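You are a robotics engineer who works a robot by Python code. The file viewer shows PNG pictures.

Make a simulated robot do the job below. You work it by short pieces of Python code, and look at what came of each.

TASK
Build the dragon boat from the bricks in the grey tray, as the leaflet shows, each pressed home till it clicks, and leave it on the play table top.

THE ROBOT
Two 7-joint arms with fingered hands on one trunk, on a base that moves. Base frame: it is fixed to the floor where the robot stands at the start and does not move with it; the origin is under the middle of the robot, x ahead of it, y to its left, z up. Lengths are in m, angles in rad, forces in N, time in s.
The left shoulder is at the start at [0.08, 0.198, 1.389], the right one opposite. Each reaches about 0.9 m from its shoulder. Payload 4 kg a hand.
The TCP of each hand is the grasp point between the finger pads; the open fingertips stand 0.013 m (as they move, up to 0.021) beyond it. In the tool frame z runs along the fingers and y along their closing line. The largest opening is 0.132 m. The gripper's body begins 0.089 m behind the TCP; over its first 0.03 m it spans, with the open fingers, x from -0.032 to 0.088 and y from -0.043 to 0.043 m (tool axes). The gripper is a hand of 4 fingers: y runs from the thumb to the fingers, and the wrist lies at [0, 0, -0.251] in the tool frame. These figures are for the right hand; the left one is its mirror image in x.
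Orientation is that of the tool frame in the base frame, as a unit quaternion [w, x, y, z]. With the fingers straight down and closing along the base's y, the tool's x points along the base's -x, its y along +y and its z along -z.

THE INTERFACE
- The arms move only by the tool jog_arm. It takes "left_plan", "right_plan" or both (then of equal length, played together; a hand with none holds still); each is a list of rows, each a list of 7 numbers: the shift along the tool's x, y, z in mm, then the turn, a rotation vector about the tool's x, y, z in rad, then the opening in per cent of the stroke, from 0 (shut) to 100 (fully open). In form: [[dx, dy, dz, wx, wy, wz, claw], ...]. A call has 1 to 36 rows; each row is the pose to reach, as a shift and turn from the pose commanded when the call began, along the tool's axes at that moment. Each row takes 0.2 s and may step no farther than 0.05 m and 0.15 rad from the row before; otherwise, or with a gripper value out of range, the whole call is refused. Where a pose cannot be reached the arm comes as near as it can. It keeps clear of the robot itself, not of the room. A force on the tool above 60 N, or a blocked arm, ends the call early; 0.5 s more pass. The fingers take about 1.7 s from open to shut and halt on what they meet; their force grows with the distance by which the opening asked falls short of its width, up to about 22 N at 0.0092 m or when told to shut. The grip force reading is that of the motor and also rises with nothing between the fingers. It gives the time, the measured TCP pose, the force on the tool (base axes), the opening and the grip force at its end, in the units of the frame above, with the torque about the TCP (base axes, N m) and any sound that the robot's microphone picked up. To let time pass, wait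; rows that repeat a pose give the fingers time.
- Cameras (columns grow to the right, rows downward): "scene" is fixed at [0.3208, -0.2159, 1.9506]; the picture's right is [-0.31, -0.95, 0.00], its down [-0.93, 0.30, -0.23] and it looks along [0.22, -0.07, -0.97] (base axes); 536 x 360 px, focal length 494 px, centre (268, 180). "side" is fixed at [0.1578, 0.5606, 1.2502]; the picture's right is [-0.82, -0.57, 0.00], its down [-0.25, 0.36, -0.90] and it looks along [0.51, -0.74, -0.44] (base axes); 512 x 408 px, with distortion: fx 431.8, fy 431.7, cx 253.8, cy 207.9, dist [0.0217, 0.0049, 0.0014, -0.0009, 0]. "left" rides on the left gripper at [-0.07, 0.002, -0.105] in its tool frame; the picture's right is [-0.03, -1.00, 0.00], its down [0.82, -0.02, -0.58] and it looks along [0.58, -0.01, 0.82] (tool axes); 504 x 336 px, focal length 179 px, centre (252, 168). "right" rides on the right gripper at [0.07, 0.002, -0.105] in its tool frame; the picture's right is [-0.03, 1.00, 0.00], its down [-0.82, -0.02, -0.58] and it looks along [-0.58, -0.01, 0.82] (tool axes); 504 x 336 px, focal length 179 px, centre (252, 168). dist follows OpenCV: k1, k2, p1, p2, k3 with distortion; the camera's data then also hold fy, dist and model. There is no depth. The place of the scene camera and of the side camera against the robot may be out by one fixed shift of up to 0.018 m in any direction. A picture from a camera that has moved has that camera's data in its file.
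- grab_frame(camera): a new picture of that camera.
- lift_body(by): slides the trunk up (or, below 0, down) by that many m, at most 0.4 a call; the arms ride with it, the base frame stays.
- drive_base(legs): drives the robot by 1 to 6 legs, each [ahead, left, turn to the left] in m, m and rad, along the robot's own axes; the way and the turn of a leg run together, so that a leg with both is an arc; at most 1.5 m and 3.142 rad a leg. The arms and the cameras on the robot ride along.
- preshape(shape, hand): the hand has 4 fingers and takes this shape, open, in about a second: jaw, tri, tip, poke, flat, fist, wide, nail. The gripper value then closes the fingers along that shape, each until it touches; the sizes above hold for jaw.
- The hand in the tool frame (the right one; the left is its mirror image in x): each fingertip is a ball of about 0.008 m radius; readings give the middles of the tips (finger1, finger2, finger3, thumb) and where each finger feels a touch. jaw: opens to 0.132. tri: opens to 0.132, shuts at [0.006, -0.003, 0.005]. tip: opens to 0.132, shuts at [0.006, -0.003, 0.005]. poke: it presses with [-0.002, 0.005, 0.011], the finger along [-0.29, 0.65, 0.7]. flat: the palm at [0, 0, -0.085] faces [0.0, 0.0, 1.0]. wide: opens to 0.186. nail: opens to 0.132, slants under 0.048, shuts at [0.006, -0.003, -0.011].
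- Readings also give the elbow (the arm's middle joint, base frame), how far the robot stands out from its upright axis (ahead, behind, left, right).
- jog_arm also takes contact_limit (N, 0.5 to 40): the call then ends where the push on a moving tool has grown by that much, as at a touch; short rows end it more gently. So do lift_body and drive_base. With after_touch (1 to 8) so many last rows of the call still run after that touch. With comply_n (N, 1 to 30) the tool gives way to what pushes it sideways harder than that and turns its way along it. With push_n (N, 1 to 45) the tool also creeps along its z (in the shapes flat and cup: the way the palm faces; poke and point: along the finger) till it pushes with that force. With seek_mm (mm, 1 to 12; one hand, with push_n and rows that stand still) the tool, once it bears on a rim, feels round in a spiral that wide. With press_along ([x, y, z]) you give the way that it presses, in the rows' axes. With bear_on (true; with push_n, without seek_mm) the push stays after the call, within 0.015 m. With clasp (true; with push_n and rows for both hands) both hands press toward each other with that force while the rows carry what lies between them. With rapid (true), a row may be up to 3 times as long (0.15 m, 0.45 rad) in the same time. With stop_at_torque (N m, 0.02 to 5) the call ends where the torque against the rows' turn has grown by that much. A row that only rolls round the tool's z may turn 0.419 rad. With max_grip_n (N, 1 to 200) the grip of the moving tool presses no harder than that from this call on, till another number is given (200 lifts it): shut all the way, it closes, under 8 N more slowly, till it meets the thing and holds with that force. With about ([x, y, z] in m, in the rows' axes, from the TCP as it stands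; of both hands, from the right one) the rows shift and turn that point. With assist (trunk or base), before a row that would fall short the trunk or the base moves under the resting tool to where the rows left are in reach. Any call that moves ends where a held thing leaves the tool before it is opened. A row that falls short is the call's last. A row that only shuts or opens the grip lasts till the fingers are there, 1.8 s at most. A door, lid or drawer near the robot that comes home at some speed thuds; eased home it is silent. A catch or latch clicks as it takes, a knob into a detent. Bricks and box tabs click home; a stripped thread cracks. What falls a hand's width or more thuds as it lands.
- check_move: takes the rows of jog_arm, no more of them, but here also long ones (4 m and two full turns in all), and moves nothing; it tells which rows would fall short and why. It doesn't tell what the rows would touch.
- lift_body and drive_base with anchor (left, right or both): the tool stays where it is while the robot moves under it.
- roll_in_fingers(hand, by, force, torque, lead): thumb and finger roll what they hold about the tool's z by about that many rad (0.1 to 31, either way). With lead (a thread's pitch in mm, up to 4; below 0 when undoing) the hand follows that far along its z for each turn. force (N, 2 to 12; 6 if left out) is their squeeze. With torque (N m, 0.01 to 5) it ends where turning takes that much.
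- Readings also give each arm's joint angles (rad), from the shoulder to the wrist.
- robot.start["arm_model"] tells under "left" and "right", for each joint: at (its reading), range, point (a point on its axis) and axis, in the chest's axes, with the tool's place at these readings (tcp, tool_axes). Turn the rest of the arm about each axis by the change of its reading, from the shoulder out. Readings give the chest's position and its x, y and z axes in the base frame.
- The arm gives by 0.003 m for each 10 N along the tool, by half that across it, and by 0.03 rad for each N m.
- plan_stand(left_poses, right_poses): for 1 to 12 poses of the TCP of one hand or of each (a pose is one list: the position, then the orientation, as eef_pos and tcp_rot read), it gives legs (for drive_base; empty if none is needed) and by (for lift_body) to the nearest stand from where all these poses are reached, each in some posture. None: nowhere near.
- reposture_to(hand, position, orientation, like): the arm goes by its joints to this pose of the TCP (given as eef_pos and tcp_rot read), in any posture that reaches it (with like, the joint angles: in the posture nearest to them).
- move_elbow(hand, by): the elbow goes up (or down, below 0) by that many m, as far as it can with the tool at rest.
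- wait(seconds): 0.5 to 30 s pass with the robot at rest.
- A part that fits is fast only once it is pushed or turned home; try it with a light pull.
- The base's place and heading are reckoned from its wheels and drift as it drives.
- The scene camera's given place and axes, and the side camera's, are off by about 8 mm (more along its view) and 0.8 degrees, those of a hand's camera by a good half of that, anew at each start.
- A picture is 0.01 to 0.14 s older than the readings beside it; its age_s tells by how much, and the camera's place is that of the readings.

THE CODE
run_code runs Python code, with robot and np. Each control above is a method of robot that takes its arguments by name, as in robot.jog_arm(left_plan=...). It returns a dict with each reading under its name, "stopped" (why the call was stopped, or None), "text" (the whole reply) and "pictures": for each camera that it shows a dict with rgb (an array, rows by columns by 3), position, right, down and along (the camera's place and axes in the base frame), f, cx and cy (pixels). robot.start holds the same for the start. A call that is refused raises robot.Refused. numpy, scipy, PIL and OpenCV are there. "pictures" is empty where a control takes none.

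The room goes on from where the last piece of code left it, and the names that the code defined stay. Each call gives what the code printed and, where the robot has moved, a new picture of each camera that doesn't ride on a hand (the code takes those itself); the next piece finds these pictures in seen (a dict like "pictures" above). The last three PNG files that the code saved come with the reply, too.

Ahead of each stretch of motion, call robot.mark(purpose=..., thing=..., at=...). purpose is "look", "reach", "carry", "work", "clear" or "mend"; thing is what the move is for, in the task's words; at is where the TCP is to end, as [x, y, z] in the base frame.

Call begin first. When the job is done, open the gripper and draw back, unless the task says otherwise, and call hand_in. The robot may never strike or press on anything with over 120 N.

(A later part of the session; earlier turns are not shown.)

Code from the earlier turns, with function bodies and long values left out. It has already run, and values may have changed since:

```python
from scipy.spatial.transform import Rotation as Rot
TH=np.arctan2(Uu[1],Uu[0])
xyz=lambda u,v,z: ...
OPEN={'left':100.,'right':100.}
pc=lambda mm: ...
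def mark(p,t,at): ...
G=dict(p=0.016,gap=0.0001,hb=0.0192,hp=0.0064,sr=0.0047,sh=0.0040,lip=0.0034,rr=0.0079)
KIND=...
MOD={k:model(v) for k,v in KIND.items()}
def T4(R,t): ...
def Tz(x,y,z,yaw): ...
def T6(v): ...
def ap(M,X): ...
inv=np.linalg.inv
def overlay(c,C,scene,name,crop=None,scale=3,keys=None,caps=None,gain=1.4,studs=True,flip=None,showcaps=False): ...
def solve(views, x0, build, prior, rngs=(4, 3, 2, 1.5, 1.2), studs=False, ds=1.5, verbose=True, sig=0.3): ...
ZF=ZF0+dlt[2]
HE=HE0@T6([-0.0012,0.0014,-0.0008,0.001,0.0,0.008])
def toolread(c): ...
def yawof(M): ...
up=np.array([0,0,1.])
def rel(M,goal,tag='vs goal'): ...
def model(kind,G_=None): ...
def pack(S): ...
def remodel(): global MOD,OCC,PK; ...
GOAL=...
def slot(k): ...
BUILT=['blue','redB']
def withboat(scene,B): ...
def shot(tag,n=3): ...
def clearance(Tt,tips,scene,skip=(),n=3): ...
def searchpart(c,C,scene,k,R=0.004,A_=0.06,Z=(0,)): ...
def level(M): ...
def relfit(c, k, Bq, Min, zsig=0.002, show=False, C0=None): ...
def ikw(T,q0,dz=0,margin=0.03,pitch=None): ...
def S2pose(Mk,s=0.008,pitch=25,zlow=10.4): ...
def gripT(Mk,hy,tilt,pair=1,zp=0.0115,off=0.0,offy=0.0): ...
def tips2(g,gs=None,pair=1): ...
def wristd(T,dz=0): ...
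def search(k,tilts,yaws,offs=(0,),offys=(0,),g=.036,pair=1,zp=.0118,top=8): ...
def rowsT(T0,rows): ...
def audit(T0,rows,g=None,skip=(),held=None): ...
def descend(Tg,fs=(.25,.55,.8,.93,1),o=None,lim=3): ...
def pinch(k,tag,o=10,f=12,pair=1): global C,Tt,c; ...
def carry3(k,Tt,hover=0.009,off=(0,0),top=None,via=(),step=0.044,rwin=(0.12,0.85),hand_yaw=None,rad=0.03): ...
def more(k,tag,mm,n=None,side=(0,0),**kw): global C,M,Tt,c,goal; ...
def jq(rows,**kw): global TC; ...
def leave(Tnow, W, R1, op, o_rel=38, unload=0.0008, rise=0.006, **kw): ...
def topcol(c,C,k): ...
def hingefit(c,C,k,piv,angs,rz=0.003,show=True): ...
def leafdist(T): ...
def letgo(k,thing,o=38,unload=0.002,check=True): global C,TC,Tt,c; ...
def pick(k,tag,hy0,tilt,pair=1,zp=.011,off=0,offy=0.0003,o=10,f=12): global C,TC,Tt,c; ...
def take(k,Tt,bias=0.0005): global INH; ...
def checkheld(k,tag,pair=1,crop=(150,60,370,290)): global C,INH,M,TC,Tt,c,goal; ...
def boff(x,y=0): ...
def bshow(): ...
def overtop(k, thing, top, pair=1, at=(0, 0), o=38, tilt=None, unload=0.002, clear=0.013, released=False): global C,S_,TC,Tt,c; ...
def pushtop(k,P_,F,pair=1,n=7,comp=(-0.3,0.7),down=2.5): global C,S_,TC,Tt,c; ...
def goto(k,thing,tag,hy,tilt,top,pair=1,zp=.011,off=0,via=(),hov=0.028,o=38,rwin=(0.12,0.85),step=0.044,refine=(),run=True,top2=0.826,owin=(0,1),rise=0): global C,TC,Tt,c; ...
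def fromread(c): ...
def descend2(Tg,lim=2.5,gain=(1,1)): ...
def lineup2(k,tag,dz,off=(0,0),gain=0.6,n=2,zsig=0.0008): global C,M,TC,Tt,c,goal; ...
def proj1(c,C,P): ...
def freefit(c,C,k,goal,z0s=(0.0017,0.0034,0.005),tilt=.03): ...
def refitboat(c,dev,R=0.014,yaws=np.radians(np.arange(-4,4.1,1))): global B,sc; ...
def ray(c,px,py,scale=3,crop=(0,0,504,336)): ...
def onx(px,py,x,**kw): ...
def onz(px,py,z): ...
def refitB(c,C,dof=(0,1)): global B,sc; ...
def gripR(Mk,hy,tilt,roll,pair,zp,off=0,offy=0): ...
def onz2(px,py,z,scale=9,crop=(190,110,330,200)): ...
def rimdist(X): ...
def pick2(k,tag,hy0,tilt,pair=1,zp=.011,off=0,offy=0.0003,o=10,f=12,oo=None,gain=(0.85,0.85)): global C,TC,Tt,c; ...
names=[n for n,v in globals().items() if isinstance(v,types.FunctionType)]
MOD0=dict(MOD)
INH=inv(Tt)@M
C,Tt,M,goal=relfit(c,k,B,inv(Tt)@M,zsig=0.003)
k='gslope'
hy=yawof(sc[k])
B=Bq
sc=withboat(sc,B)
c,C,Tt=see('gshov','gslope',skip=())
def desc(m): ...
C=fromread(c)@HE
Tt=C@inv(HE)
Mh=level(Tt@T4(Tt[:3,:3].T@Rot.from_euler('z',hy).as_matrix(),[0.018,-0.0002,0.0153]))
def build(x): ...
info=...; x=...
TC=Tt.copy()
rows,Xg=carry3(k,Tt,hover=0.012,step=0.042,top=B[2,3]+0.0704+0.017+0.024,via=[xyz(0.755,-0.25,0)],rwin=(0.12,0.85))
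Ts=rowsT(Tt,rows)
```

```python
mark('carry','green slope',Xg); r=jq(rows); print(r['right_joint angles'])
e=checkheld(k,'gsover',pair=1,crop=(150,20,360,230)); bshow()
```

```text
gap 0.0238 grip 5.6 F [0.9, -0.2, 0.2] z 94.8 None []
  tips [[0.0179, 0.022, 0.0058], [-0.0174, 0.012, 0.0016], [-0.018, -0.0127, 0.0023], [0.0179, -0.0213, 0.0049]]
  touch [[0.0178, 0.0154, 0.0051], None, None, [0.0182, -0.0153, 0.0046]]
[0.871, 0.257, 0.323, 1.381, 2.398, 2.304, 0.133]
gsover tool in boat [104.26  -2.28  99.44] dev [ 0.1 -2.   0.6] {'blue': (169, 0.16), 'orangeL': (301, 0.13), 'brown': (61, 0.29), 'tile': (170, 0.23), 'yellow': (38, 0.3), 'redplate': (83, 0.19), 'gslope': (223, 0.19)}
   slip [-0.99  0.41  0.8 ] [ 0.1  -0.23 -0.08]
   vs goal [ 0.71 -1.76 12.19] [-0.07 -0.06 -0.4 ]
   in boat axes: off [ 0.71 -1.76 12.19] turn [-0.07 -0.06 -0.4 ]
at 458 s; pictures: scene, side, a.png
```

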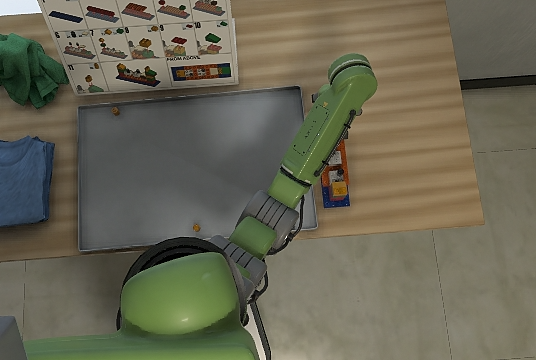

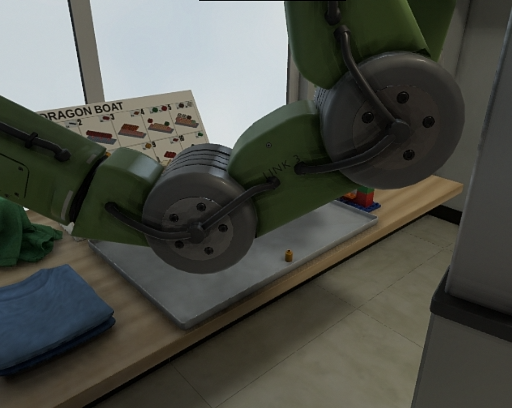

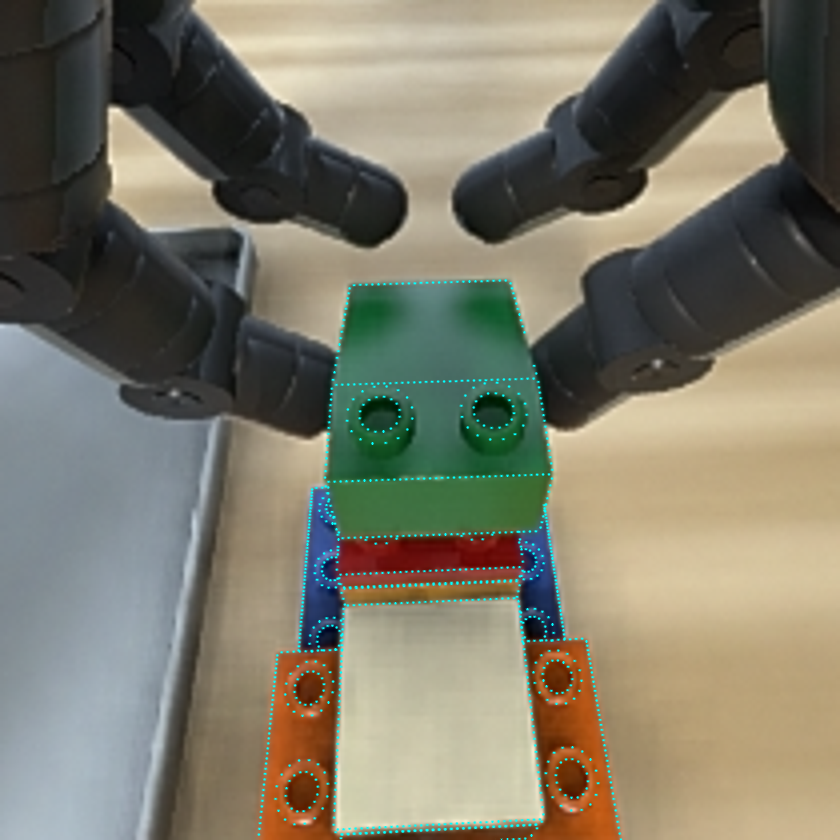

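```python
INH=inv(Tt)@M
d_,w_=lineup2(k,'gsline',0.0058,gain=0.75,zsig=0.001,n=3)
```

```text
move in boat [-0.53  1.4   0.  ] 6.39
gap 0.0238 grip 5.8 F [0.4, -0.4, -1.0] z 89.5 None []
  tips [[0.0179, 0.022, 0.0058], [-0.0174, 0.012, 0.0016], [-0.018, -0.0127, 0.0023], [0.0179, -0.0213, 0.0049]]
  touch [[0.0173, 0.0156, 0.0052], None, None, [0.0184, -0.015, 0.0044]]
gsline tool in boat [103.83  -0.37  93.63] dev [ 0.7 -2.2  0.3] {'blue': (156, 0.16), 'orangeL': (301, 0.16), 'brown': (63, 0.22), 'tile': (172, 0.24), 'yellow': (38, 0.3), 'redplate': (73, 0.18), 'gslope': (220, 0.22)}
   slip [0.02 0.   0.01] [ 0.1  -0.06 -0.04]
   vs goal [0.27 0.03 6.4 ] [ 0.04 -0.04  0.05]
   in boat axes: off [0.27 0.03 6.4 ] turn [ 0.04 -0.04  0.05]
at 459 s; pictures: scene, side
```

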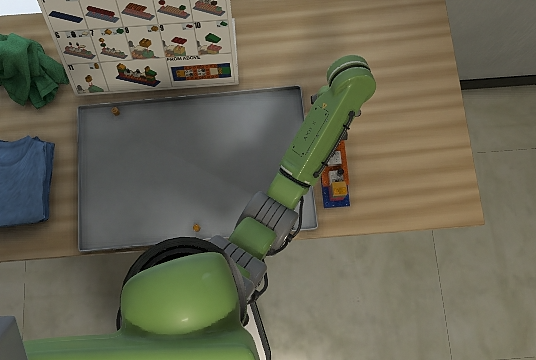

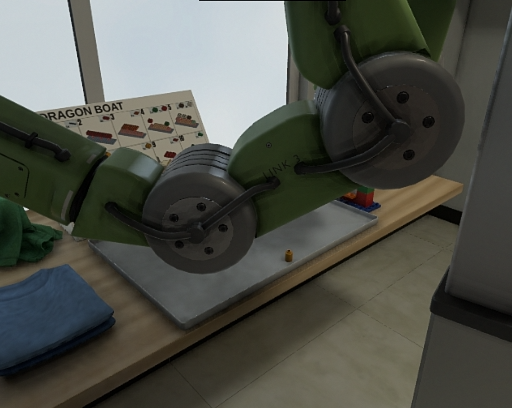

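```python
mark('work','green slope',Tt[:3,3]-up*0.0064)
d=Tt[:3,:3].T@(-up); s_=Tt[:3,:3].T@(-0.3*B[:3,0]); o=OPEN['right']
r=jq([list(d*z+s_*g)+[0,0,0,o] for z,g in ((1.2,1),(2.4,1),(3.5,1),(4.5,1))])
c=shot('gsdn'); C,Tt,M,goal=relfit(c,k,B,INH,zsig=0.0015); bshow()
```

```text
gap 0.023 grip 10.4 F [-0.2, -0.8, 3.0] z 86.6 None []
  tips [[0.0179, 0.022, 0.0058], [-0.0187, 0.0102, 0.0023], [-0.0175, -0.0105, 0.002], [0.0179, -0.0213, 0.0049]]
  touch [[0.0186, 0.016, 0.0045], None, None, [0.0182, -0.0151, 0.0053]]
gsdn tool in boat [103.27  -0.38  90.4 ] dev [ 0.4 -2.2 -0.5] {'blue': (159, 0.13), 'orangeL': (316, 0.16), 'brown': (69, 0.22), 'tile': (178, 0.21), 'yellow': (39, 0.31), 'redplate': (68, 0.21), 'gslope': (227, 0.23)}
   slip [0.09 0.02 0.43] [ 0.08 -0.21  0.04]
   vs goal [-0.2   0.02  3.58] [ 0.   -0.24  0.15]
   in boat axes: off [-0.2   0.02  3.58] turn [ 0.   -0.24  0.15]
at 461 s; pictures: scene, side
```

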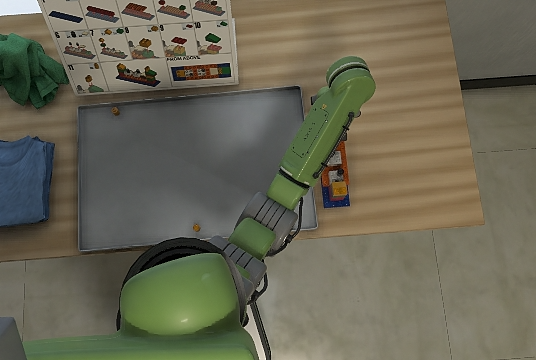

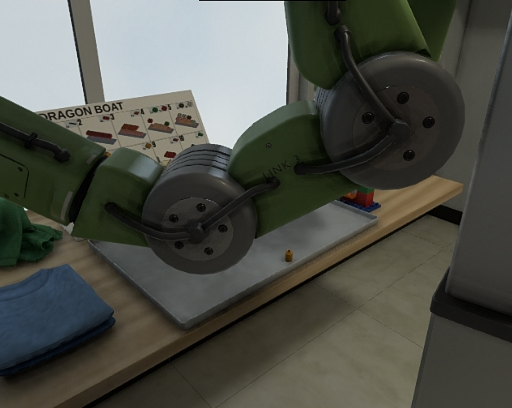

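```python
d=Tt[:3,:3].T@(-up); o=pc(6)
r=jq([list(d*z)+[0,0,0,o] for z in (0.5,2.2,4.2,6.2,8.2,10.0,11.5)],max_grip_n=17)
c=shot('gsmore'); C,Tt,M,goal=relfit(c,k,B,INH,zsig=0.003); bshow()
overlay(c,C,{**sc,k:M},'a.png',crop=(170,40,340,210),scale=5,studs=True)
```

```text
gap 0.0225 grip 17.1 F [-2.4, 0.4, 16.0] z 83.3 None []
  tips [[0.0183, 0.0207, 0.0047], [-0.0183, 0.005, 0.0003], [-0.0183, -0.0061, -0.0005], [0.0182, -0.02, 0.005]]
  touch [[0.0173, 0.0163, 0.0051], None, None, [0.0186, -0.0152, 0.0058]]
gsmore tool in boat [103.38  -0.68  85.82] dev [ 0.7 -2.7 -0.7] {'blue': (151, 0.12), 'orangeL': (320, 0.16), 'brown': (68, 0.21), 'tile': (182, 0.18), 'yellow': (40, 0.28), 'redplate': (70, 0.18), 'gslope': (226, 0.16)}
   slip [0.1  0.33 2.01] [ 0.14 -1.12  0.13]
   vs goal [-0.09  0.01  0.59] [-0.1  -1.14  0.13]
   in boat axes: off [-0.09  0.01  0.59] turn [-0.1  -1.14  0.13]
at 462 s; pictures: scene, side, a.png
```

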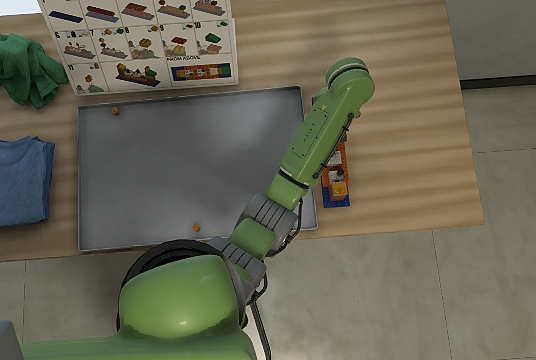

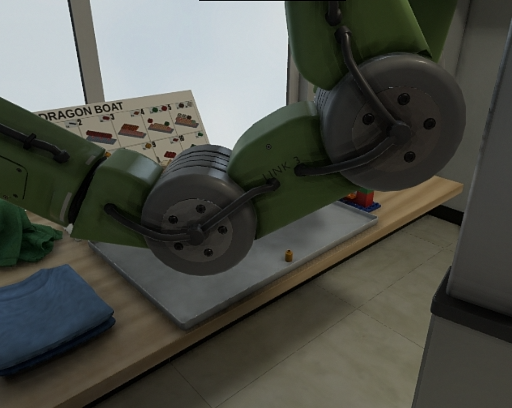

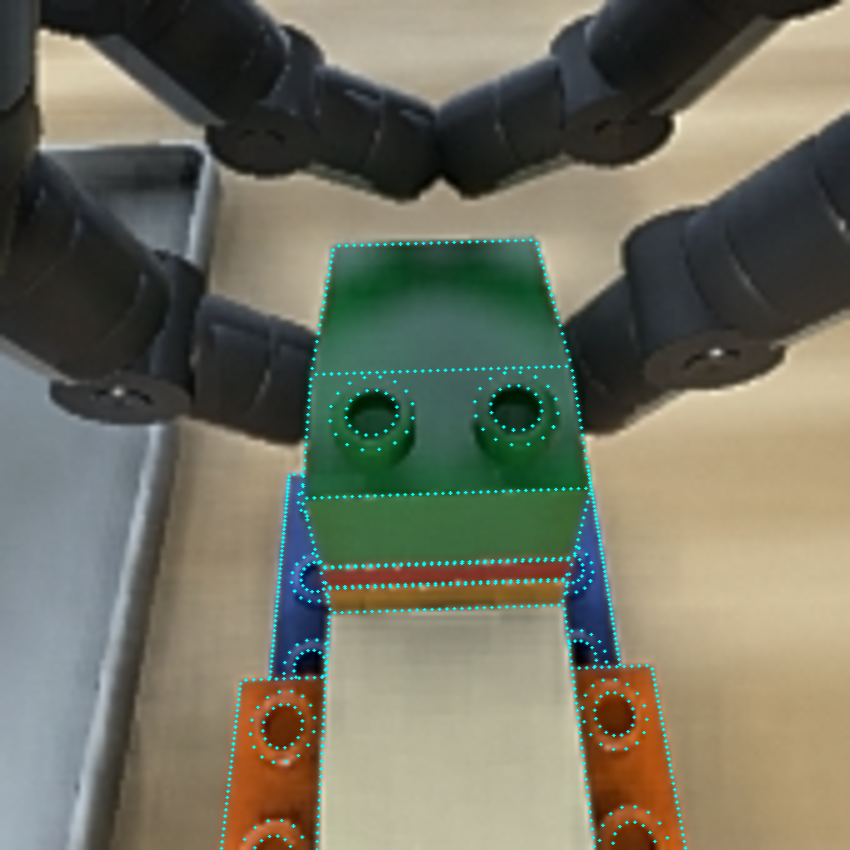

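```python
s_=Tt[:3,:3].T@(-0.2*B[:3,0])
r=jq([list(d*z+s_)+[0,0,0,o] for z in (1.4,2.8,4.0)],max_grip_n=20)
c=shot('gsmore2'); C,Tt,M,goal=relfit(c,k,B,inv(Tt)@M,zsig=0.003); bshow()
```

```text
gap 0.023 grip 19.6 F [-0.3, -0.3, 19.6] z 81.5 None ['heard: click']
  tips [[0.0176, 0.0213, 0.004], [-0.0183, 0.005, 0.0003], [-0.0183, -0.0061, -0.0005], [0.0182, -0.02, 0.005]]
  touch [[0.018, 0.0173, 0.0042], None, None, [0.0171, -0.0153, 0.0054]]
gsmore2 tool in boat [103.53  -0.86  84.74] dev [ 0.2 -2.5 -0.2] {'blue': (154, 0.14), 'orangeL': (313, 0.15), 'brown': (68, 0.2), 'tile': (185, 0.2), 'yellow': (40, 0.25), 'redplate': (71, 0.18), 'gslope': (223, 0.15)}
   slip [0.06 0.17 0.48] [ 0.24  0.64 -0.09]
   vs goal [ 0.1  -0.03 -0.01] [ 0.02 -0.46  0.06]
   in boat axes: off [ 0.1  -0.03 -0.01] turn [ 0.02 -0.46  0.06]
at 463 s; pictures: scene, side
```

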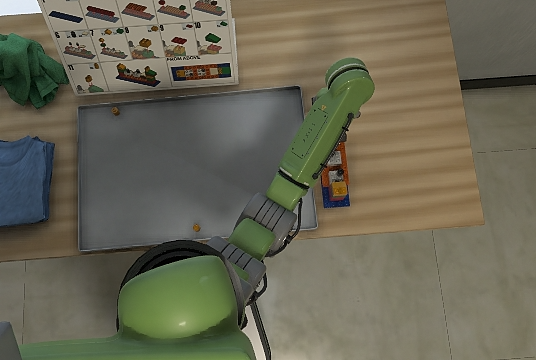

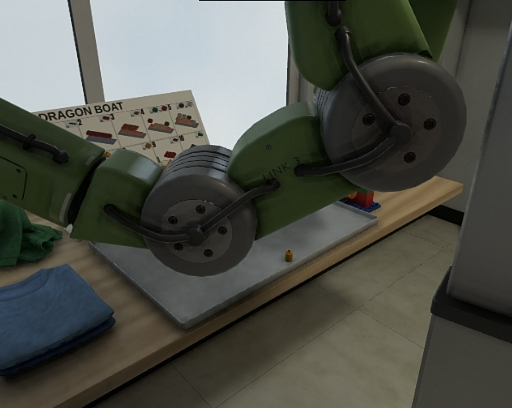

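```python
BUILT.append('gslope'); sc=withboat(sc,B)
S_=letgo('gslope','green slope',o=38,unload=0.0016)
GOAL['yround1'],GOAL['yround2']=GOAL['yround2'],GOAL['yround1']; print(slot('yround1')[:3,3],slot('yround2')[:3,3])
k='yround1'
for pair,yaw,tilt in ((-1,0,0),(-1,0,5),(-1,-20,5),(-1,-30,5),(1,0,20),(1,-25,20),(1,-25,25)):
    T=gripT(sc[k],TH+np.radians(yaw),tilt,pair,.0125); q,e=ikw(T,np.array([-.3,.6,.1,.9,2.5,1.9,1.5]))
    print('pick',pair,yaw,tilt,clearance(T,tips2(.022),sc,skip=(k,),n=1),leafdist(T),np.round(q,2),round(e,3),round(wristd(T),3))
for kk in ('yround1','yround2'):
  for pair,yaw,tilt in ((-1,-90,0),(-1,-90,5),(1,-90,10),(1,-60,10),(-1,-60,5),(-1,0,5),(1,0,20)):
    for dz in (0,.09):
        T=gripT(B@slot(kk),yawof(B)+np.radians(yaw),tilt,pair,.0125); q,e=ikw(Tz(0,0,.025,0)@T,np.array([.9,.2,.4,1.3,2.1,2.6,1.5]),dz)
        s_=dict(sc); 
        if kk=='yround2': s_['yround1']=B@slot('yround1')
        print('place',kk,pair,yaw,tilt,dz,clearance(T,tips2(.020),s_,skip=(kk,),n=1),np.round(q,2),round(e,3))
```

```text
gap 0.0391 grip 0.1 F [0.4, 0.2, 0.3] z 82.7 None []
  tips [[0.0186, 0.0269, 0.0048], [-0.0175, 0.0263, 0.005], [-0.0183, -0.0258, 0.0052], [0.0186, -0.028, 0.0056]]
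  touch None
gslope_free tool in boat [103.11  -0.73  85.98] dev [-0.4 -1.8 -0.3] {'blue': (147, 0.12), 'orangeL': (323, 0.16), 'brown': (69, 0.15), 'tile': (183, 0.18), 'yellow': (40, 0.29), 'redplate': (71, 0.18), 'gslope': (226, 0.15)}
   gslope vs slot [-0.02  0.01  0.14] [ 0.23 -0.31  0.07]
[ 0.072  -0.008   0.0896] [0.072  0.008  0.0896]
pick -1 0 0 [('rim', 11.5)] 33 [-0.27  0.61  0.09  0.87  2.52  1.92  1.43] 0.0 0.605
pick -1 0 5 [('rim', 11.8)] 33 [-0.29  0.51  0.12  0.99  2.5   1.88  1.47] 0.0 0.589
pick -1 -20 5 [('rim', 4.3)] 23 [-0.31  0.57  0.09  0.95  2.48  1.88  1.84] 0.0 0.597
pick -1 -30 5 [('rim', 0.7)] 19 [-0.32  0.6   0.07  0.92  2.47  1.87  2.02] 0.0 0.602
pick 1 0 20 [('rim', 5.8)] 10 [-0.32  0.41  0.12  1.13  2.48  1.63  1.62] 0.0 0.569
pick 1 -25 20 [('rim', 2.7)] 1 [-0.36  0.51  0.08  1.03  2.32  1.72  2.06] 0.0 0.587
pick 1 -25 25 [('rim', 3.8)] 4 [-0.4   0.47  0.08  1.07  2.25  1.68  2.12] 0.0 0.581
place yround1 -1 -90 0 0 [('gslope', 6.9)] [0.84 0.2  0.54 1.27 2.   2.7  1.4 ] 0.0
place yround1 -1 -90 0 0.09 [('gslope', 6.9)] [0.84 0.27 0.26 1.27 2.33 2.25 1.73] 0.0
place yround1 -1 -90 5 0 [('gslope', 6.9)] [0.8  0.18 0.51 1.35 1.97 2.63 1.46] 0.0
place yround1 -1 -90 5 0.09 [('gslope', 6.9)] [0.8  0.23 0.26 1.32 2.29 2.2  1.79] 0.0
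place yround1 1 -90 10 0 [('gslope', 6.9)] [0.82 0.23 0.45 1.35 1.99 2.51 1.5 ] 0.0
place yround1 1 -90 10 0.09 [('gslope', 6.9)] [0.82 0.25 0.25 1.29 2.27 2.11 1.81] 0.0
place yround1 1 -60 10 0 [('gslope', 5.8)] [0.84 0.19 0.49 1.37 2.14 2.41 1.06] 0.0
place yround1 1 -60 10 0.09 [('gslope', 5.8)] [0.84 0.21 0.28 1.32 2.39 2.03 1.32] 0.0
place yround1 -1 -60 5 0 [('gslope', 5.8)] [0.83 0.1  0.6  1.35 2.06 2.56 0.97] 0.0
place yround1 -1 -60 5 0.09 [('gslope', 5.8)] [0.83 0.16 0.31 1.35 2.35 2.17 1.26] 0.0
place yround1 -1 0 5 0 [('gslope', -0.5)] [ 0.92  0.04  0.75  1.2   2.22  2.49 -0.07] 0.0
place yround1 -1 0 5 0.09 [('gslope', -0.5)] [0.92 0.14 0.38 1.28 2.45 2.15 0.15] 0.0
place yround1 1 0 20 0 [('gslope', -0.5)] [0.97 0.08 0.49 1.49 2.57 2.25 0.12] 0.0
place yround1 1 0 20 0.09 [('gslope', -0.5)] [0.97 0.1  0.31 1.42 2.76 1.9  0.26] 0.0
place yround2 -1 -90 0 0 [('gslope', 6.9)] [0.81 0.16 0.57 1.28 1.97 2.72 1.4 ] 0.0
place yround2 -1 -90 0 0.09 [('gslope', 6.9)] [0.81 0.24 0.27 1.3  2.32 2.28 1.75] 0.0
place yround2 -1 -90 5 0 [('gslope', 6.9)] [0.77 0.14 0.53 1.37 1.95 2.65 1.47] 0.0
place yround2 -1 -90 5 0.09 [('gslope', 6.9)] [0.77 0.2  0.27 1.35 2.28 2.22 1.81] 0.0
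place yround2 1 -90 10 0 [('gslope', 6.9)] [0.79 0.19 0.47 1.38 1.96 2.54 1.5 ] 0.0
place yround2 1 -90 10 0.09 [('gslope', 6.9)] [0.79 0.22 0.26 1.33 2.26 2.13 1.82] 0.0
place yround2 1 -60 10 0 [('yround1', 0.7)] [0.81 0.15 0.51 1.4  2.12 2.44 1.07] 0.0
place yround2 1 -60 10 0.09 [('yround1', 0.7)] [0.81 0.18 0.29 1.35 2.37 2.05 1.34] 0.0
place yround2 -1 -60 5 0 [('yround1', 0.7)] [0.8  0.06 0.62 1.37 2.05 2.58 0.99] 0.0
place yround2 -1 -60 5 0.09 [('yround1', 0.7)] [0.8  0.13 0.32 1.38 2.33 2.18 1.28] 0.0
place yround2 -1 0 5 0 [('yround1', -8.8)] [ 0.89 -0.01  0.78  1.22  2.21  2.5  -0.05] 0.0
place yround2 -1 0 5 0.09 [('yround1', -8.8)] [0.89 0.1  0.4  1.31 2.44 2.17 0.17] 0.0
place yround2 1 0 20 0 [('yround1', -8.6)] [0.94 0.05 0.5  1.53 2.55 2.26 0.14] 0.0
place yround2 1 0 20 0.09 [('yround1', -8.6)] [0.94 0.06 0.31 1.46 2.75 1.9  0.29] 0.0
at 465 s; pictures: scene, side
```

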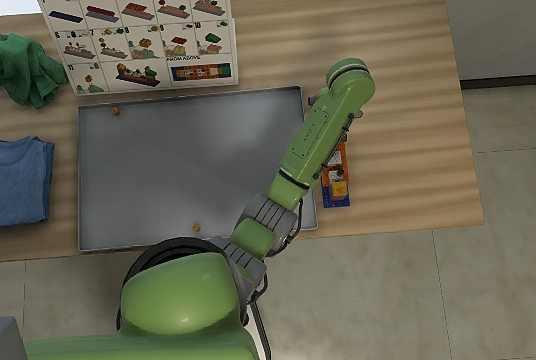

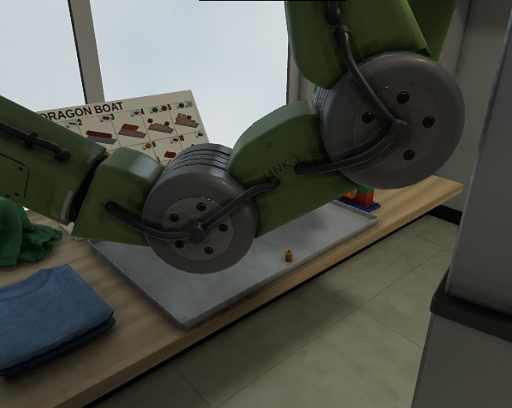

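```python
hy=TH+np.radians(-8)
kw=dict(pair=-1,zp=.0125,hov=0.026,o=23,rwin=(0.15,0.8),top2=0.84,owin=(0.2,0.8),via=[xyz(0.79,-0.15,0.878)],step=0.046)
rows=goto(k,'yellow round brick','y1hov',hy,0,0.886,run=False,**kw)
```

```text
17 rows; min wrist dist 0.452 clear [2.1, 10.4, 16.6, '-', '-', '-', '-', '-', '-', '-', '-', '-', '-', '-', '-', 17.6, 12.3] ('gslope', 2.1)
 every row is in reach
leaflet 42 29
at 465 s; pictures: scene, side
```

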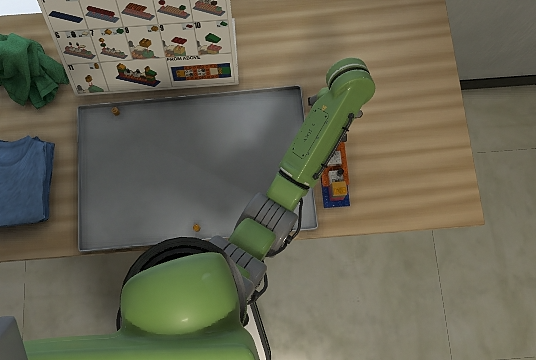

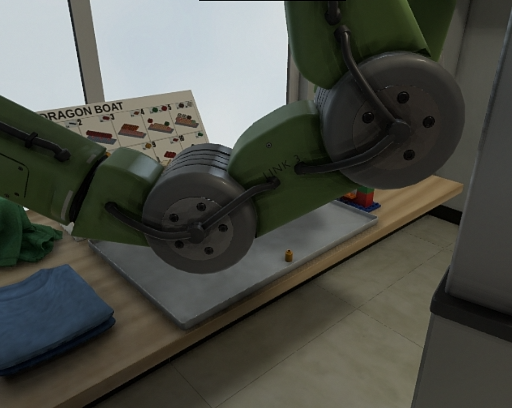

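```python
def seeround(tag,k,dev,dof=(0,1)):
    global c,C,Tt,TC
    c=shot(tag); Tt=Tz(*dev,0)@toolread(c); C=Tt@HE; TC=Tt.copy()
    M0=searchpart(c,C,sc,k,0.004,0.0001)
    def build(x):
        v=np.zeros(6); v[list(dof)]=x; return [C],[{**sc,k:M0@T6(v)}]
    x,sg,info=solve([(c,[k])],np.zeros(len(dof)),build,lambda x:x/0.004,rngs=(2.5,2,1.5,1.2,1.2),studs=True,verbose=False)
    M1=build(x)[1][0][k]; rel(M1,sc[k],k+' moved'); sc[k]=M1
    print(info,'over floor %.1f'%((Tt[2,3]-ZF)*1000),'in tool',np.round((inv(Tt)@M1)[:3,3]*1000,2))
    p=proj1(c,C,M1[:3,3]+up*0.01); x0,y0=int(p[0]-60),int(p[1]-45)
    overlay(c,C,sc,'a.png',crop=(x0,y0,x0+120,y0+90),scale=8,keys=[k],gain=1.5,studs=True)
mark('reach','yellow round brick',gripT(sc[k],hy,0,-1,.0125)[:3,3]); r=jq(rows); print(r['right_joint angles'])
DV=(0.0018,-0.0005,-0.0013)
seeround('y1hov',k,DV)
```

```text
gap 0.0224 grip 0.1 F [0.6, -0.1, 0.7] z 42.2 None []
  tips [[0.0179, 0.0195, 0.0048], [-0.0186, 0.02, 0.0042], [-0.0178, -0.0194, 0.005], [0.0171, -0.0201, 0.0055]]
  touch None
[-0.281, 0.63, 0.009, 1.049, 2.431, 2.082, 1.487]
yround1 moved [-0.49 -0.41  0.  ] [ 0.  0. -0.]
{(0, 'yround1'): (76, np.float64(0.1868385829793599))} over floor 41.5 in tool [-17.22  -1.62  41.5 ]
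at 469 s; pictures: scene, side, a.png
```

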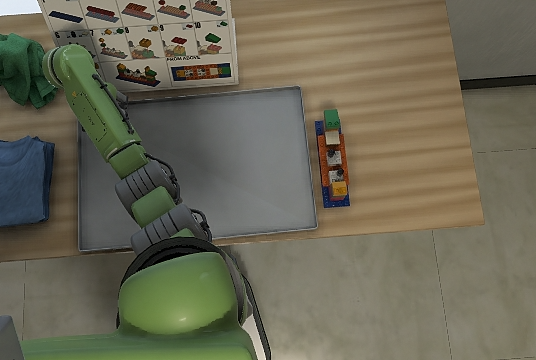

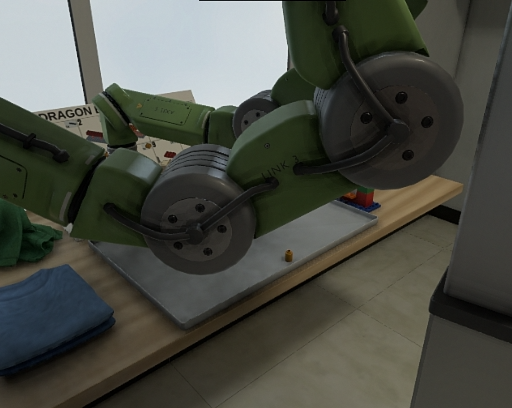

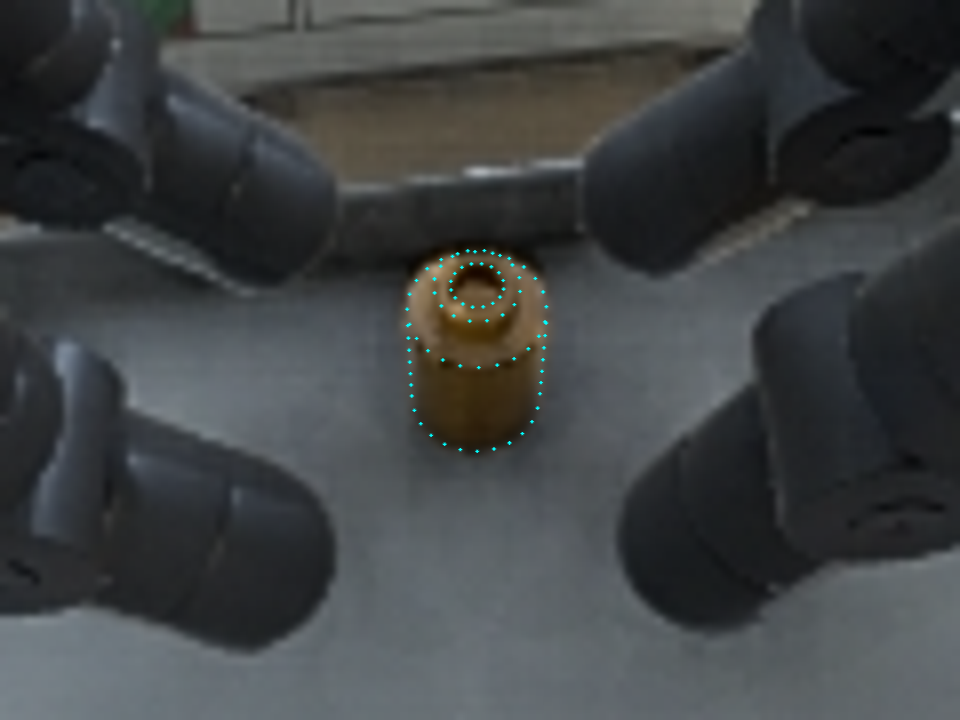

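```python
Tg=gripT(sc[k],hy,0,-1,.0125,0,0.0002)
r=descend2(Tg,lim=3,gain=(0.85,0.85))
seeround('y1low',k,DV)
print('round axis at the pinch height, in tool',np.round(ap(inv(Tt),sc[k][:3,3]+up*0.0125)*1000,2))
```

```text
gap 0.0224 grip 0.1 F [0.4, -0.3, 0.2] z 18.3 None []
  tips [[0.0179, 0.0195, 0.0048], [-0.0186, 0.02, 0.0042], [-0.0178, -0.0194, 0.005], [0.0171, -0.0201, 0.0055]]
  touch None
yround1 moved [-0.49  0.28  0.  ] [ 0.  0. -0.]
{(0, 'yround1'): (80, np.float64(0.20433813675511714))} over floor 17.6 in tool [-18.39  -0.21  17.65]
round axis at the pinch height, in tool [-18.41  -0.16   5.15]
at 471 s; pictures: scene, side, a.png
```

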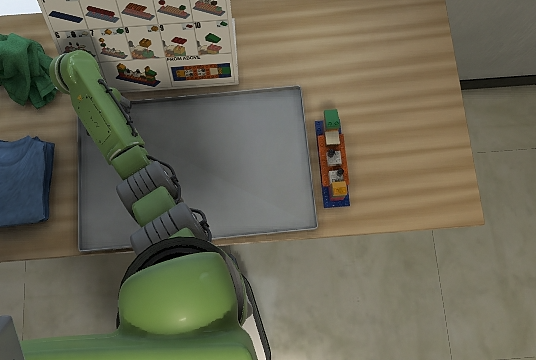

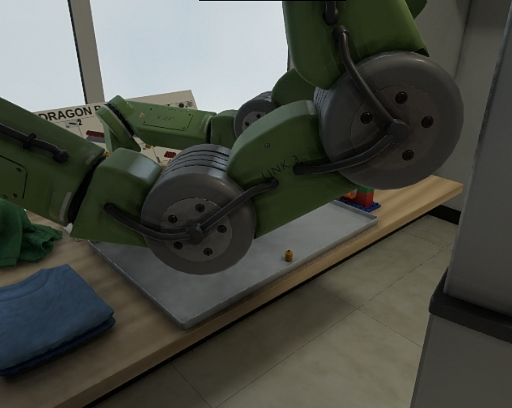

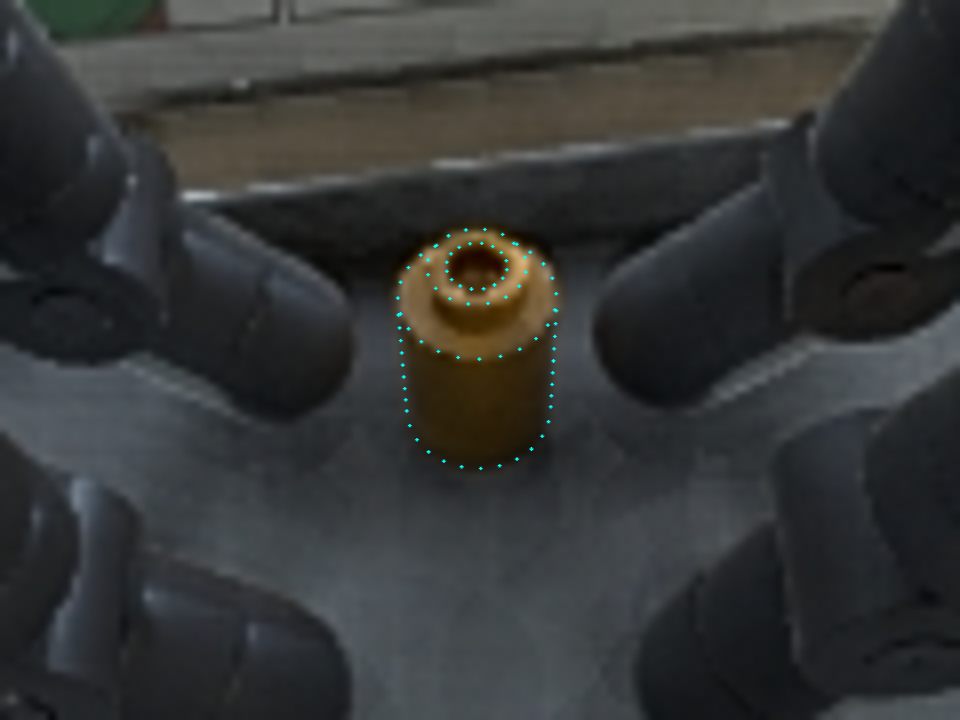

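```python
r=jq([[0,0,0,0,0,0,0]]*2,max_grip_n=9)
seeround('y1grip',k,DV)
```

```text
gap 0.0034 grip 9.2 F [-0.3, -0.3, 0.0] z 17.8 None []
  tips [[0.0175, 0.005, 0.0039], [-0.0185, 0.0132, 0.005], [-0.018, -0.0138, 0.0054], [0.0181, -0.0061, 0.0041]]
  touch [None, [-0.0189, 0.0069, 0.0055], [-0.0184, -0.0082, 0.0047], None]
yround1 moved [ 0.56 -0.33  0.  ] [ 0.  0. -0.]
{(0, 'yround1'): (66, np.float64(0.2035635297837229))} over floor 17.1 in tool [-18.67  -0.32  17.16]
at 472 s; pictures: scene, side, a.png
```

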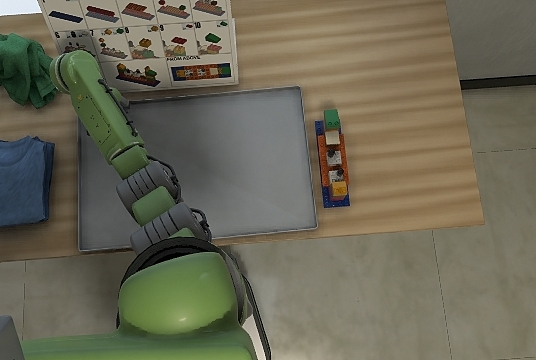

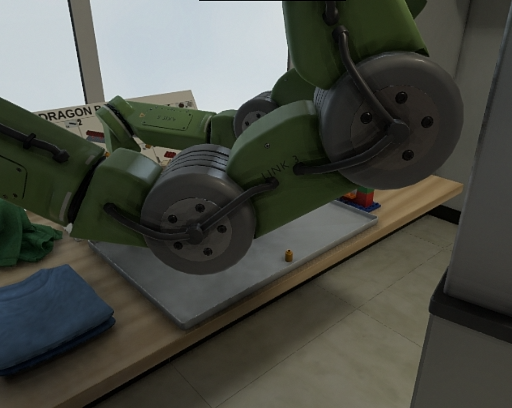

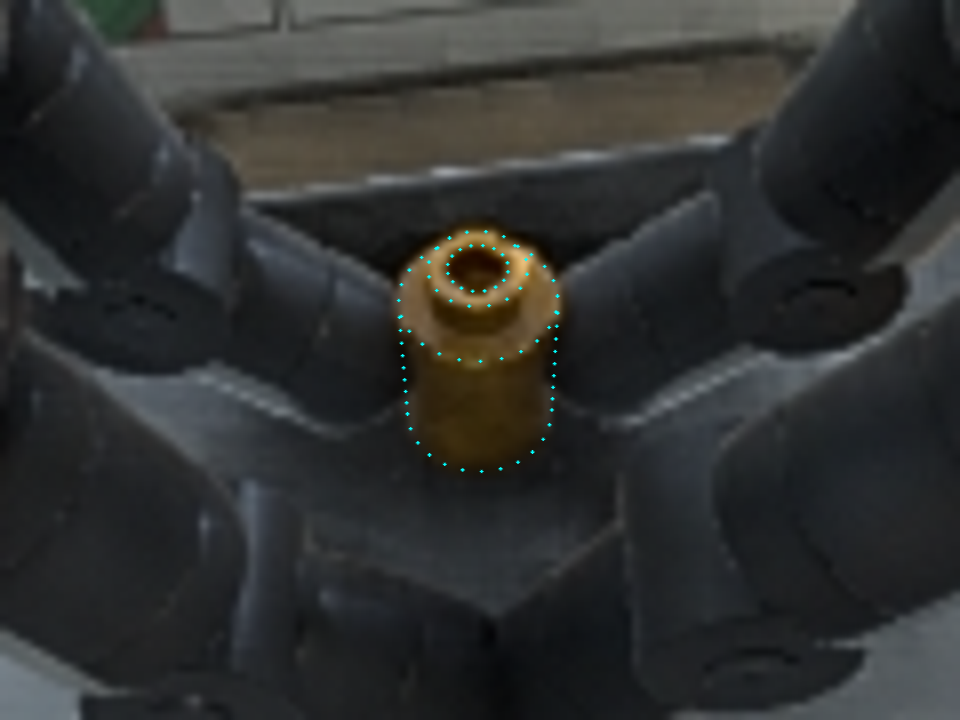

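```python
take(k,Tt)
rows,Xg=carry3(k,Tt,hover=0.011,hand_yaw=yawof(B)-np.radians(90),step=0.044,top=B[2,3]+0.0896+0.022+0.017,via=[xyz(0.79,-0.06,0.87),xyz(0.745,-0.24,0)],rwin=(0.12,0.88))
audit(Tt,rows,g=0.0); Ts=rowsT(Tt,rows); print(min(leafdist(T) for T in Ts)); print(np.round([(inv(B)@T@INH)[:3,3]*1000 for T in Ts[-6:]],1))
if min(wristd(T) for T in Ts)>0.37 and 'every row is in reach' in robot.check_move(right_plan=[list(map(float,x)) for x in rows])['text']:
    mark('carry','yellow round brick',Xg); r=jq(rows); print(r['right_joint angles'])
    e=checkheld(k,'y1over',pair=-1,crop=(130,40,380,250)); bshow()
```

```text
INH [-18.67  -0.32  17.16]
top 0.890 hand yaw -91.8
under ['-', '-', '-', '-', '-', '-', '-', '-', '-', '-', '-', '-', '-', '-', 17, 13, 7]
17 rows; min wrist dist 0.453 clear [12.5, 23.6, '-', '-', '-', '-', '-', '-', '-', '-', '-', '-', '-', '-', 21.0, 16.6, 10.4] ('gslope', 10.4)
 every row is in reach
33
[[ 90.6 122.3 105.7]
 [ 79.8  80.3 109.9]
 [ 74.1  42.2 111.5]
 [ 72.6  12.  111.2]
 [ 72.   -6.6 106.8]
 [ 72.   -8.  100.6]]
gap 0.0034 grip 9.2 F [-0.8, 1.0, 0.2] z 114.5 None []
  tips [[0.0175, 0.005, 0.0039], [-0.0185, 0.0132, 0.005], [-0.018, -0.0138, 0.0054], [0.0181, -0.0061, 0.0041]]
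  touch [None, [-0.019, 0.0059, 0.0053], [-0.019, -0.0076, 0.0053], None]
[0.836, 0.267, 0.356, 1.401, 1.974, 2.719, 1.368]
y1over tool in boat [ 72.12   9.08 119.75] dev [-0.3 -3.   0.5] {'blue': (285, 0.39), 'redC': (20, 0.13), 'redA': (40, 0.19), 'orangeR': (221, 0.25), 'orangeL': (240, 0.25), 'red22': (37, 0.25), 'green2': (45, 0.16), 'white1': (193, 0.24), 'white2': (107, 0.24), 'brown': (50, 0.16), 'black2': (43, 0.22), 'tile': (45, 0.13), 'black1': (47, 0.13), 'green1': (85, 0.11), 'yslope': (215, 0.16), 'yellow': (28, 0.21), 'gslope': (38, 0.13), 'yround1': (65, 0.17)}
   slip [ 0.2  -0.07  0.01] [-0.04  0.05  0.02]
   vs goal [ 1.71 -0.77 13.09] [-0.26  0.    0.  ]
   in boat axes: off [-0.06 -1.87 13.09] turn [-0.1   0.24  0.  ]
at 477 s; pictures: scene, side, a.png
```

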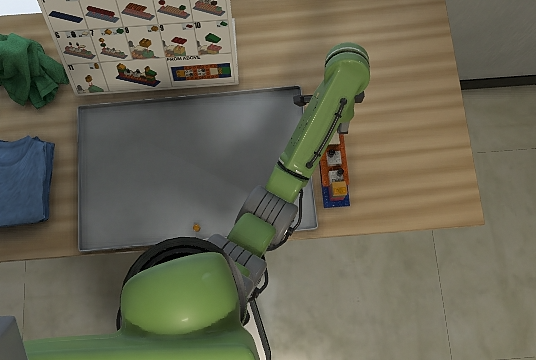

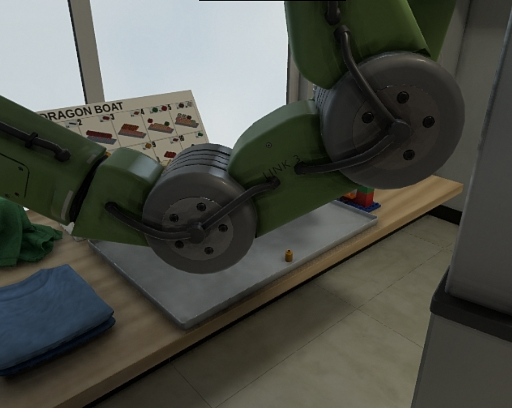

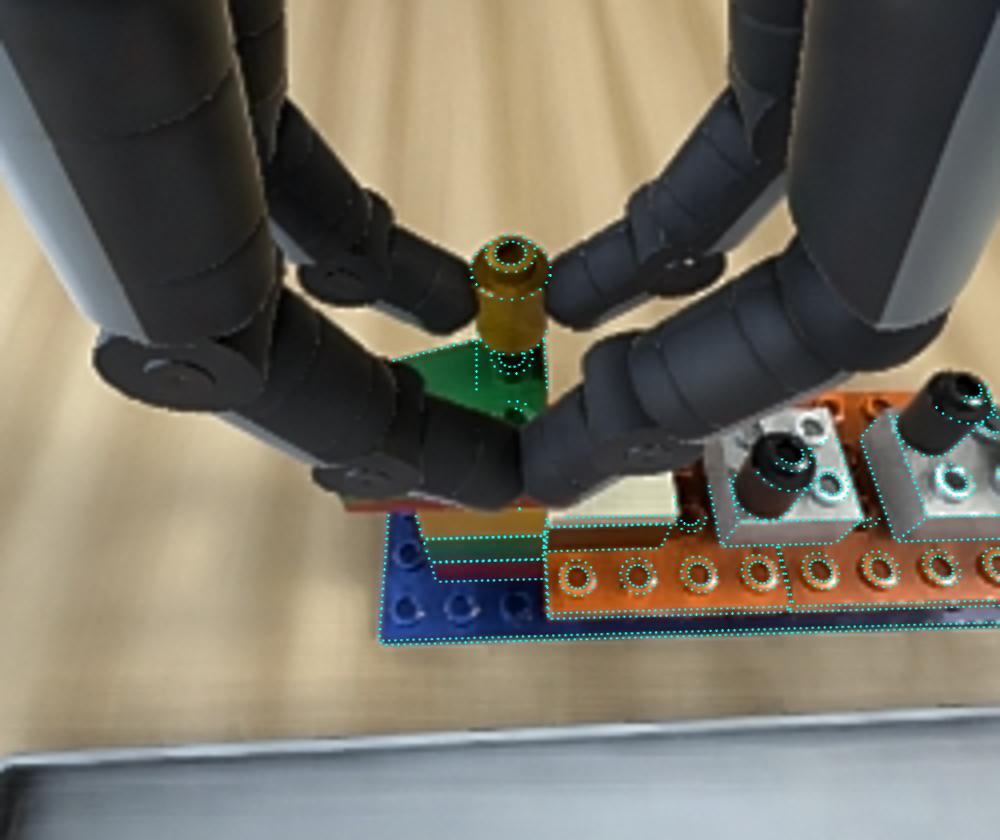

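```python
INH=inv(Tt)@M
d_,w_=lineup2(k,'y1line',0.0058,gain=0.75,zsig=0.0004,n=3)
p=proj1(c,C,goal[:3,3]+up*0.008); x0,y0=int(p[0]-45),int(p[1]-35); crop=(x0,y0,x0+90,y0+70)
s0={j:B@slot(j) for j in BUILT}
overlay(c,C,{**s0,k:M},'a.png',crop=crop,scale=12,keys=[k,'gslope'],gain=1.5,studs=True)
```

```text
move in boat [0.04 1.4  0.  ] 7.29
gap 0.0034 grip 9.2 F [1.0, 0.9, 0.8] z 108.8 None []
  tips [[0.0175, 0.005, 0.0039], [-0.0185, 0.0132, 0.005], [-0.018, -0.0138, 0.0054], [0.0181, -0.0061, 0.0041]]
  touch [None, [-0.0187, 0.0075, 0.0057], [-0.0193, -0.0077, 0.0051], None]
y1line tool in boat [ 72.48  10.7  112.24] dev [-0.6 -2.6  0.3] {'blue': (288, 0.43), 'redC': (23, 0.12), 'redA': (40, 0.19), 'orangeR': (238, 0.28), 'orangeL': (243, 0.21), 'red22': (43, 0.17), 'green2': (47, 0.13), 'white1': (181, 0.23), 'white2': (104, 0.26), 'brown': (41, 0.07), 'black2': (29, 0.31), 'tile': (14, 0.2), 'black1': (29, 0.3), 'green1': (90, 0.14), 'yslope': (222, 0.19), 'yellow': (21, 0.17), 'gslope': (36, 0.21), 'yround1': (63, 0.23)}
   slip [-0.08  0.02  0.01] [-0.01  0.02  0.02]
   vs goal [0.25 0.17 5.58] [-0.33  0.06  0.  ]
   in boat axes: off [ 0.25 -0.16  5.58] turn [-0.07  0.33  0.  ]
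at 478 s; pictures: scene, side, a.png
```

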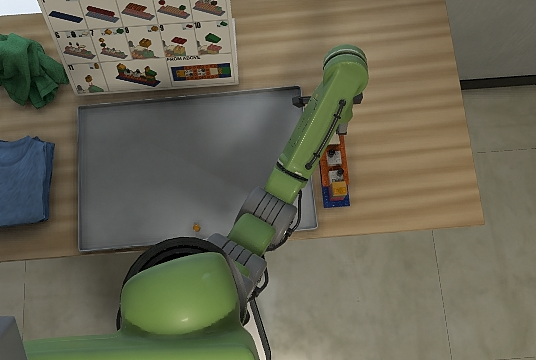

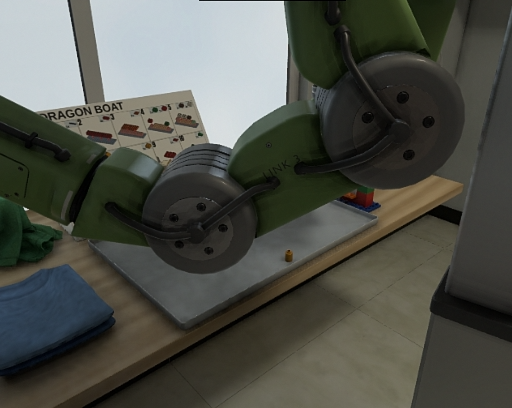

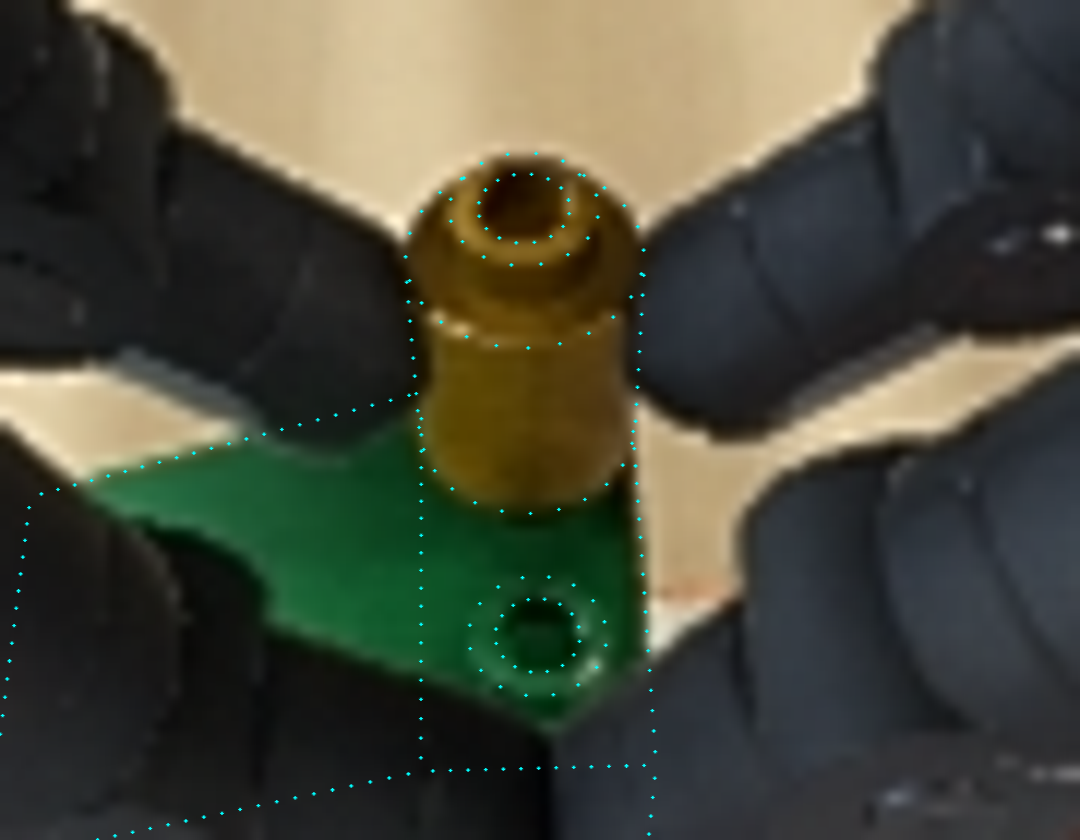

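```python
mark('work','yellow round brick',Tt[:3,3]-up*0.0056)
d=Tt[:3,:3].T@(-up); s_=Tt[:3,:3].T@(-0.2*B[:3,0]+0.1*B[:3,1])
r=jq([list(d*z+s_)+[0,0,0,0] for z in (0.8,1.8,3.0,4.3,5.6)])
c=shot('y1dn'); C,Tt,M,goal=relfit(c,k,B,INH,zsig=0.001); bshow()
```

```text
gap 0.0038 grip 8.6 F [0.8, -2.4, 7.6] z 105.3 None []
  tips [[0.0175, 0.005, 0.0039], [-0.0185, 0.0132, 0.005], [-0.018, -0.0138, 0.0054], [0.0181, -0.0061, 0.0041]]
  touch [None, [-0.0195, 0.0072, 0.0048], [-0.0186, -0.0075, 0.0046], None]
y1dn tool in boat [ 72.95  10.36 110.47] dev [-0.2 -3.2  0.6] {'blue': (292, 0.38), 'redC': (24, 0.13), 'redA': (41, 0.16), 'orangeR': (238, 0.26), 'orangeL': (241, 0.23), 'red22': (42, 0.21), 'green2': (48, 0.12), 'white1': (184, 0.21), 'white2': (98, 0.21), 'brown': (41, 0.11), 'black2': (33, 0.28), 'tile': (14, 0.15), 'black1': (31, 0.21), 'green1': (90, 0.18), 'yslope': (224, 0.19), 'yellow': (22, 0.2), 'gslope': (41, 0.19), 'yround1': (53, 0.2)}
   slip [ 0.61 -0.2   0.28] [-0.    0.08 -0.02]
   vs goal [1.53 0.3  4.17] [-0.18 -0.22 -0.  ]
   in boat axes: off [ 0.87 -1.3   4.17] turn [-0.28  0.08 -0.  ]
at 479 s; pictures: scene, side
```

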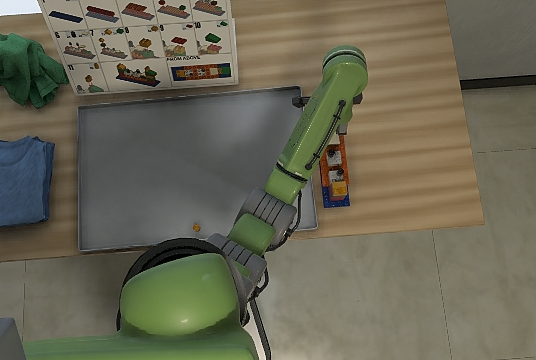

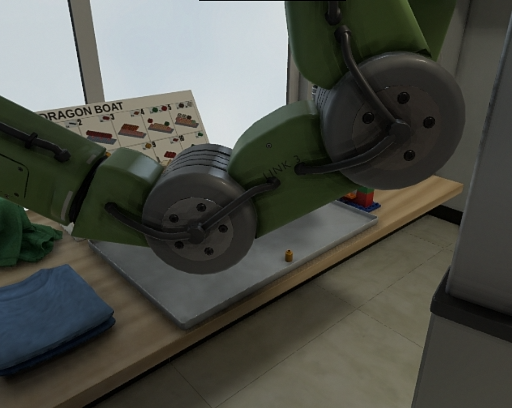

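```python
Ms=freefit(c,C,k,goal,z0s=(0.0034,0.0043),tilt=0.06)
overlay(c,C,{**s0,k:goal@Tz(0,0,0.0042,0)},'a.png',crop=crop,scale=12,keys=[k,'gslope'],gain=1.5,studs=True)
print(r['right_moment'],r.get('right_mean force'))
```

```text
0.0034 [ 0.68 -1.43  3.53] [ 1.21  0.65 -0.  ] [(56, 0.23)]
0.0043 [ 0.65 -0.88  4.37] [ 0.78  0.84 -0.  ] [(56, 0.2)]
[-0.15, 0.0, -0.02] None
at 479 s; pictures: a.png
```

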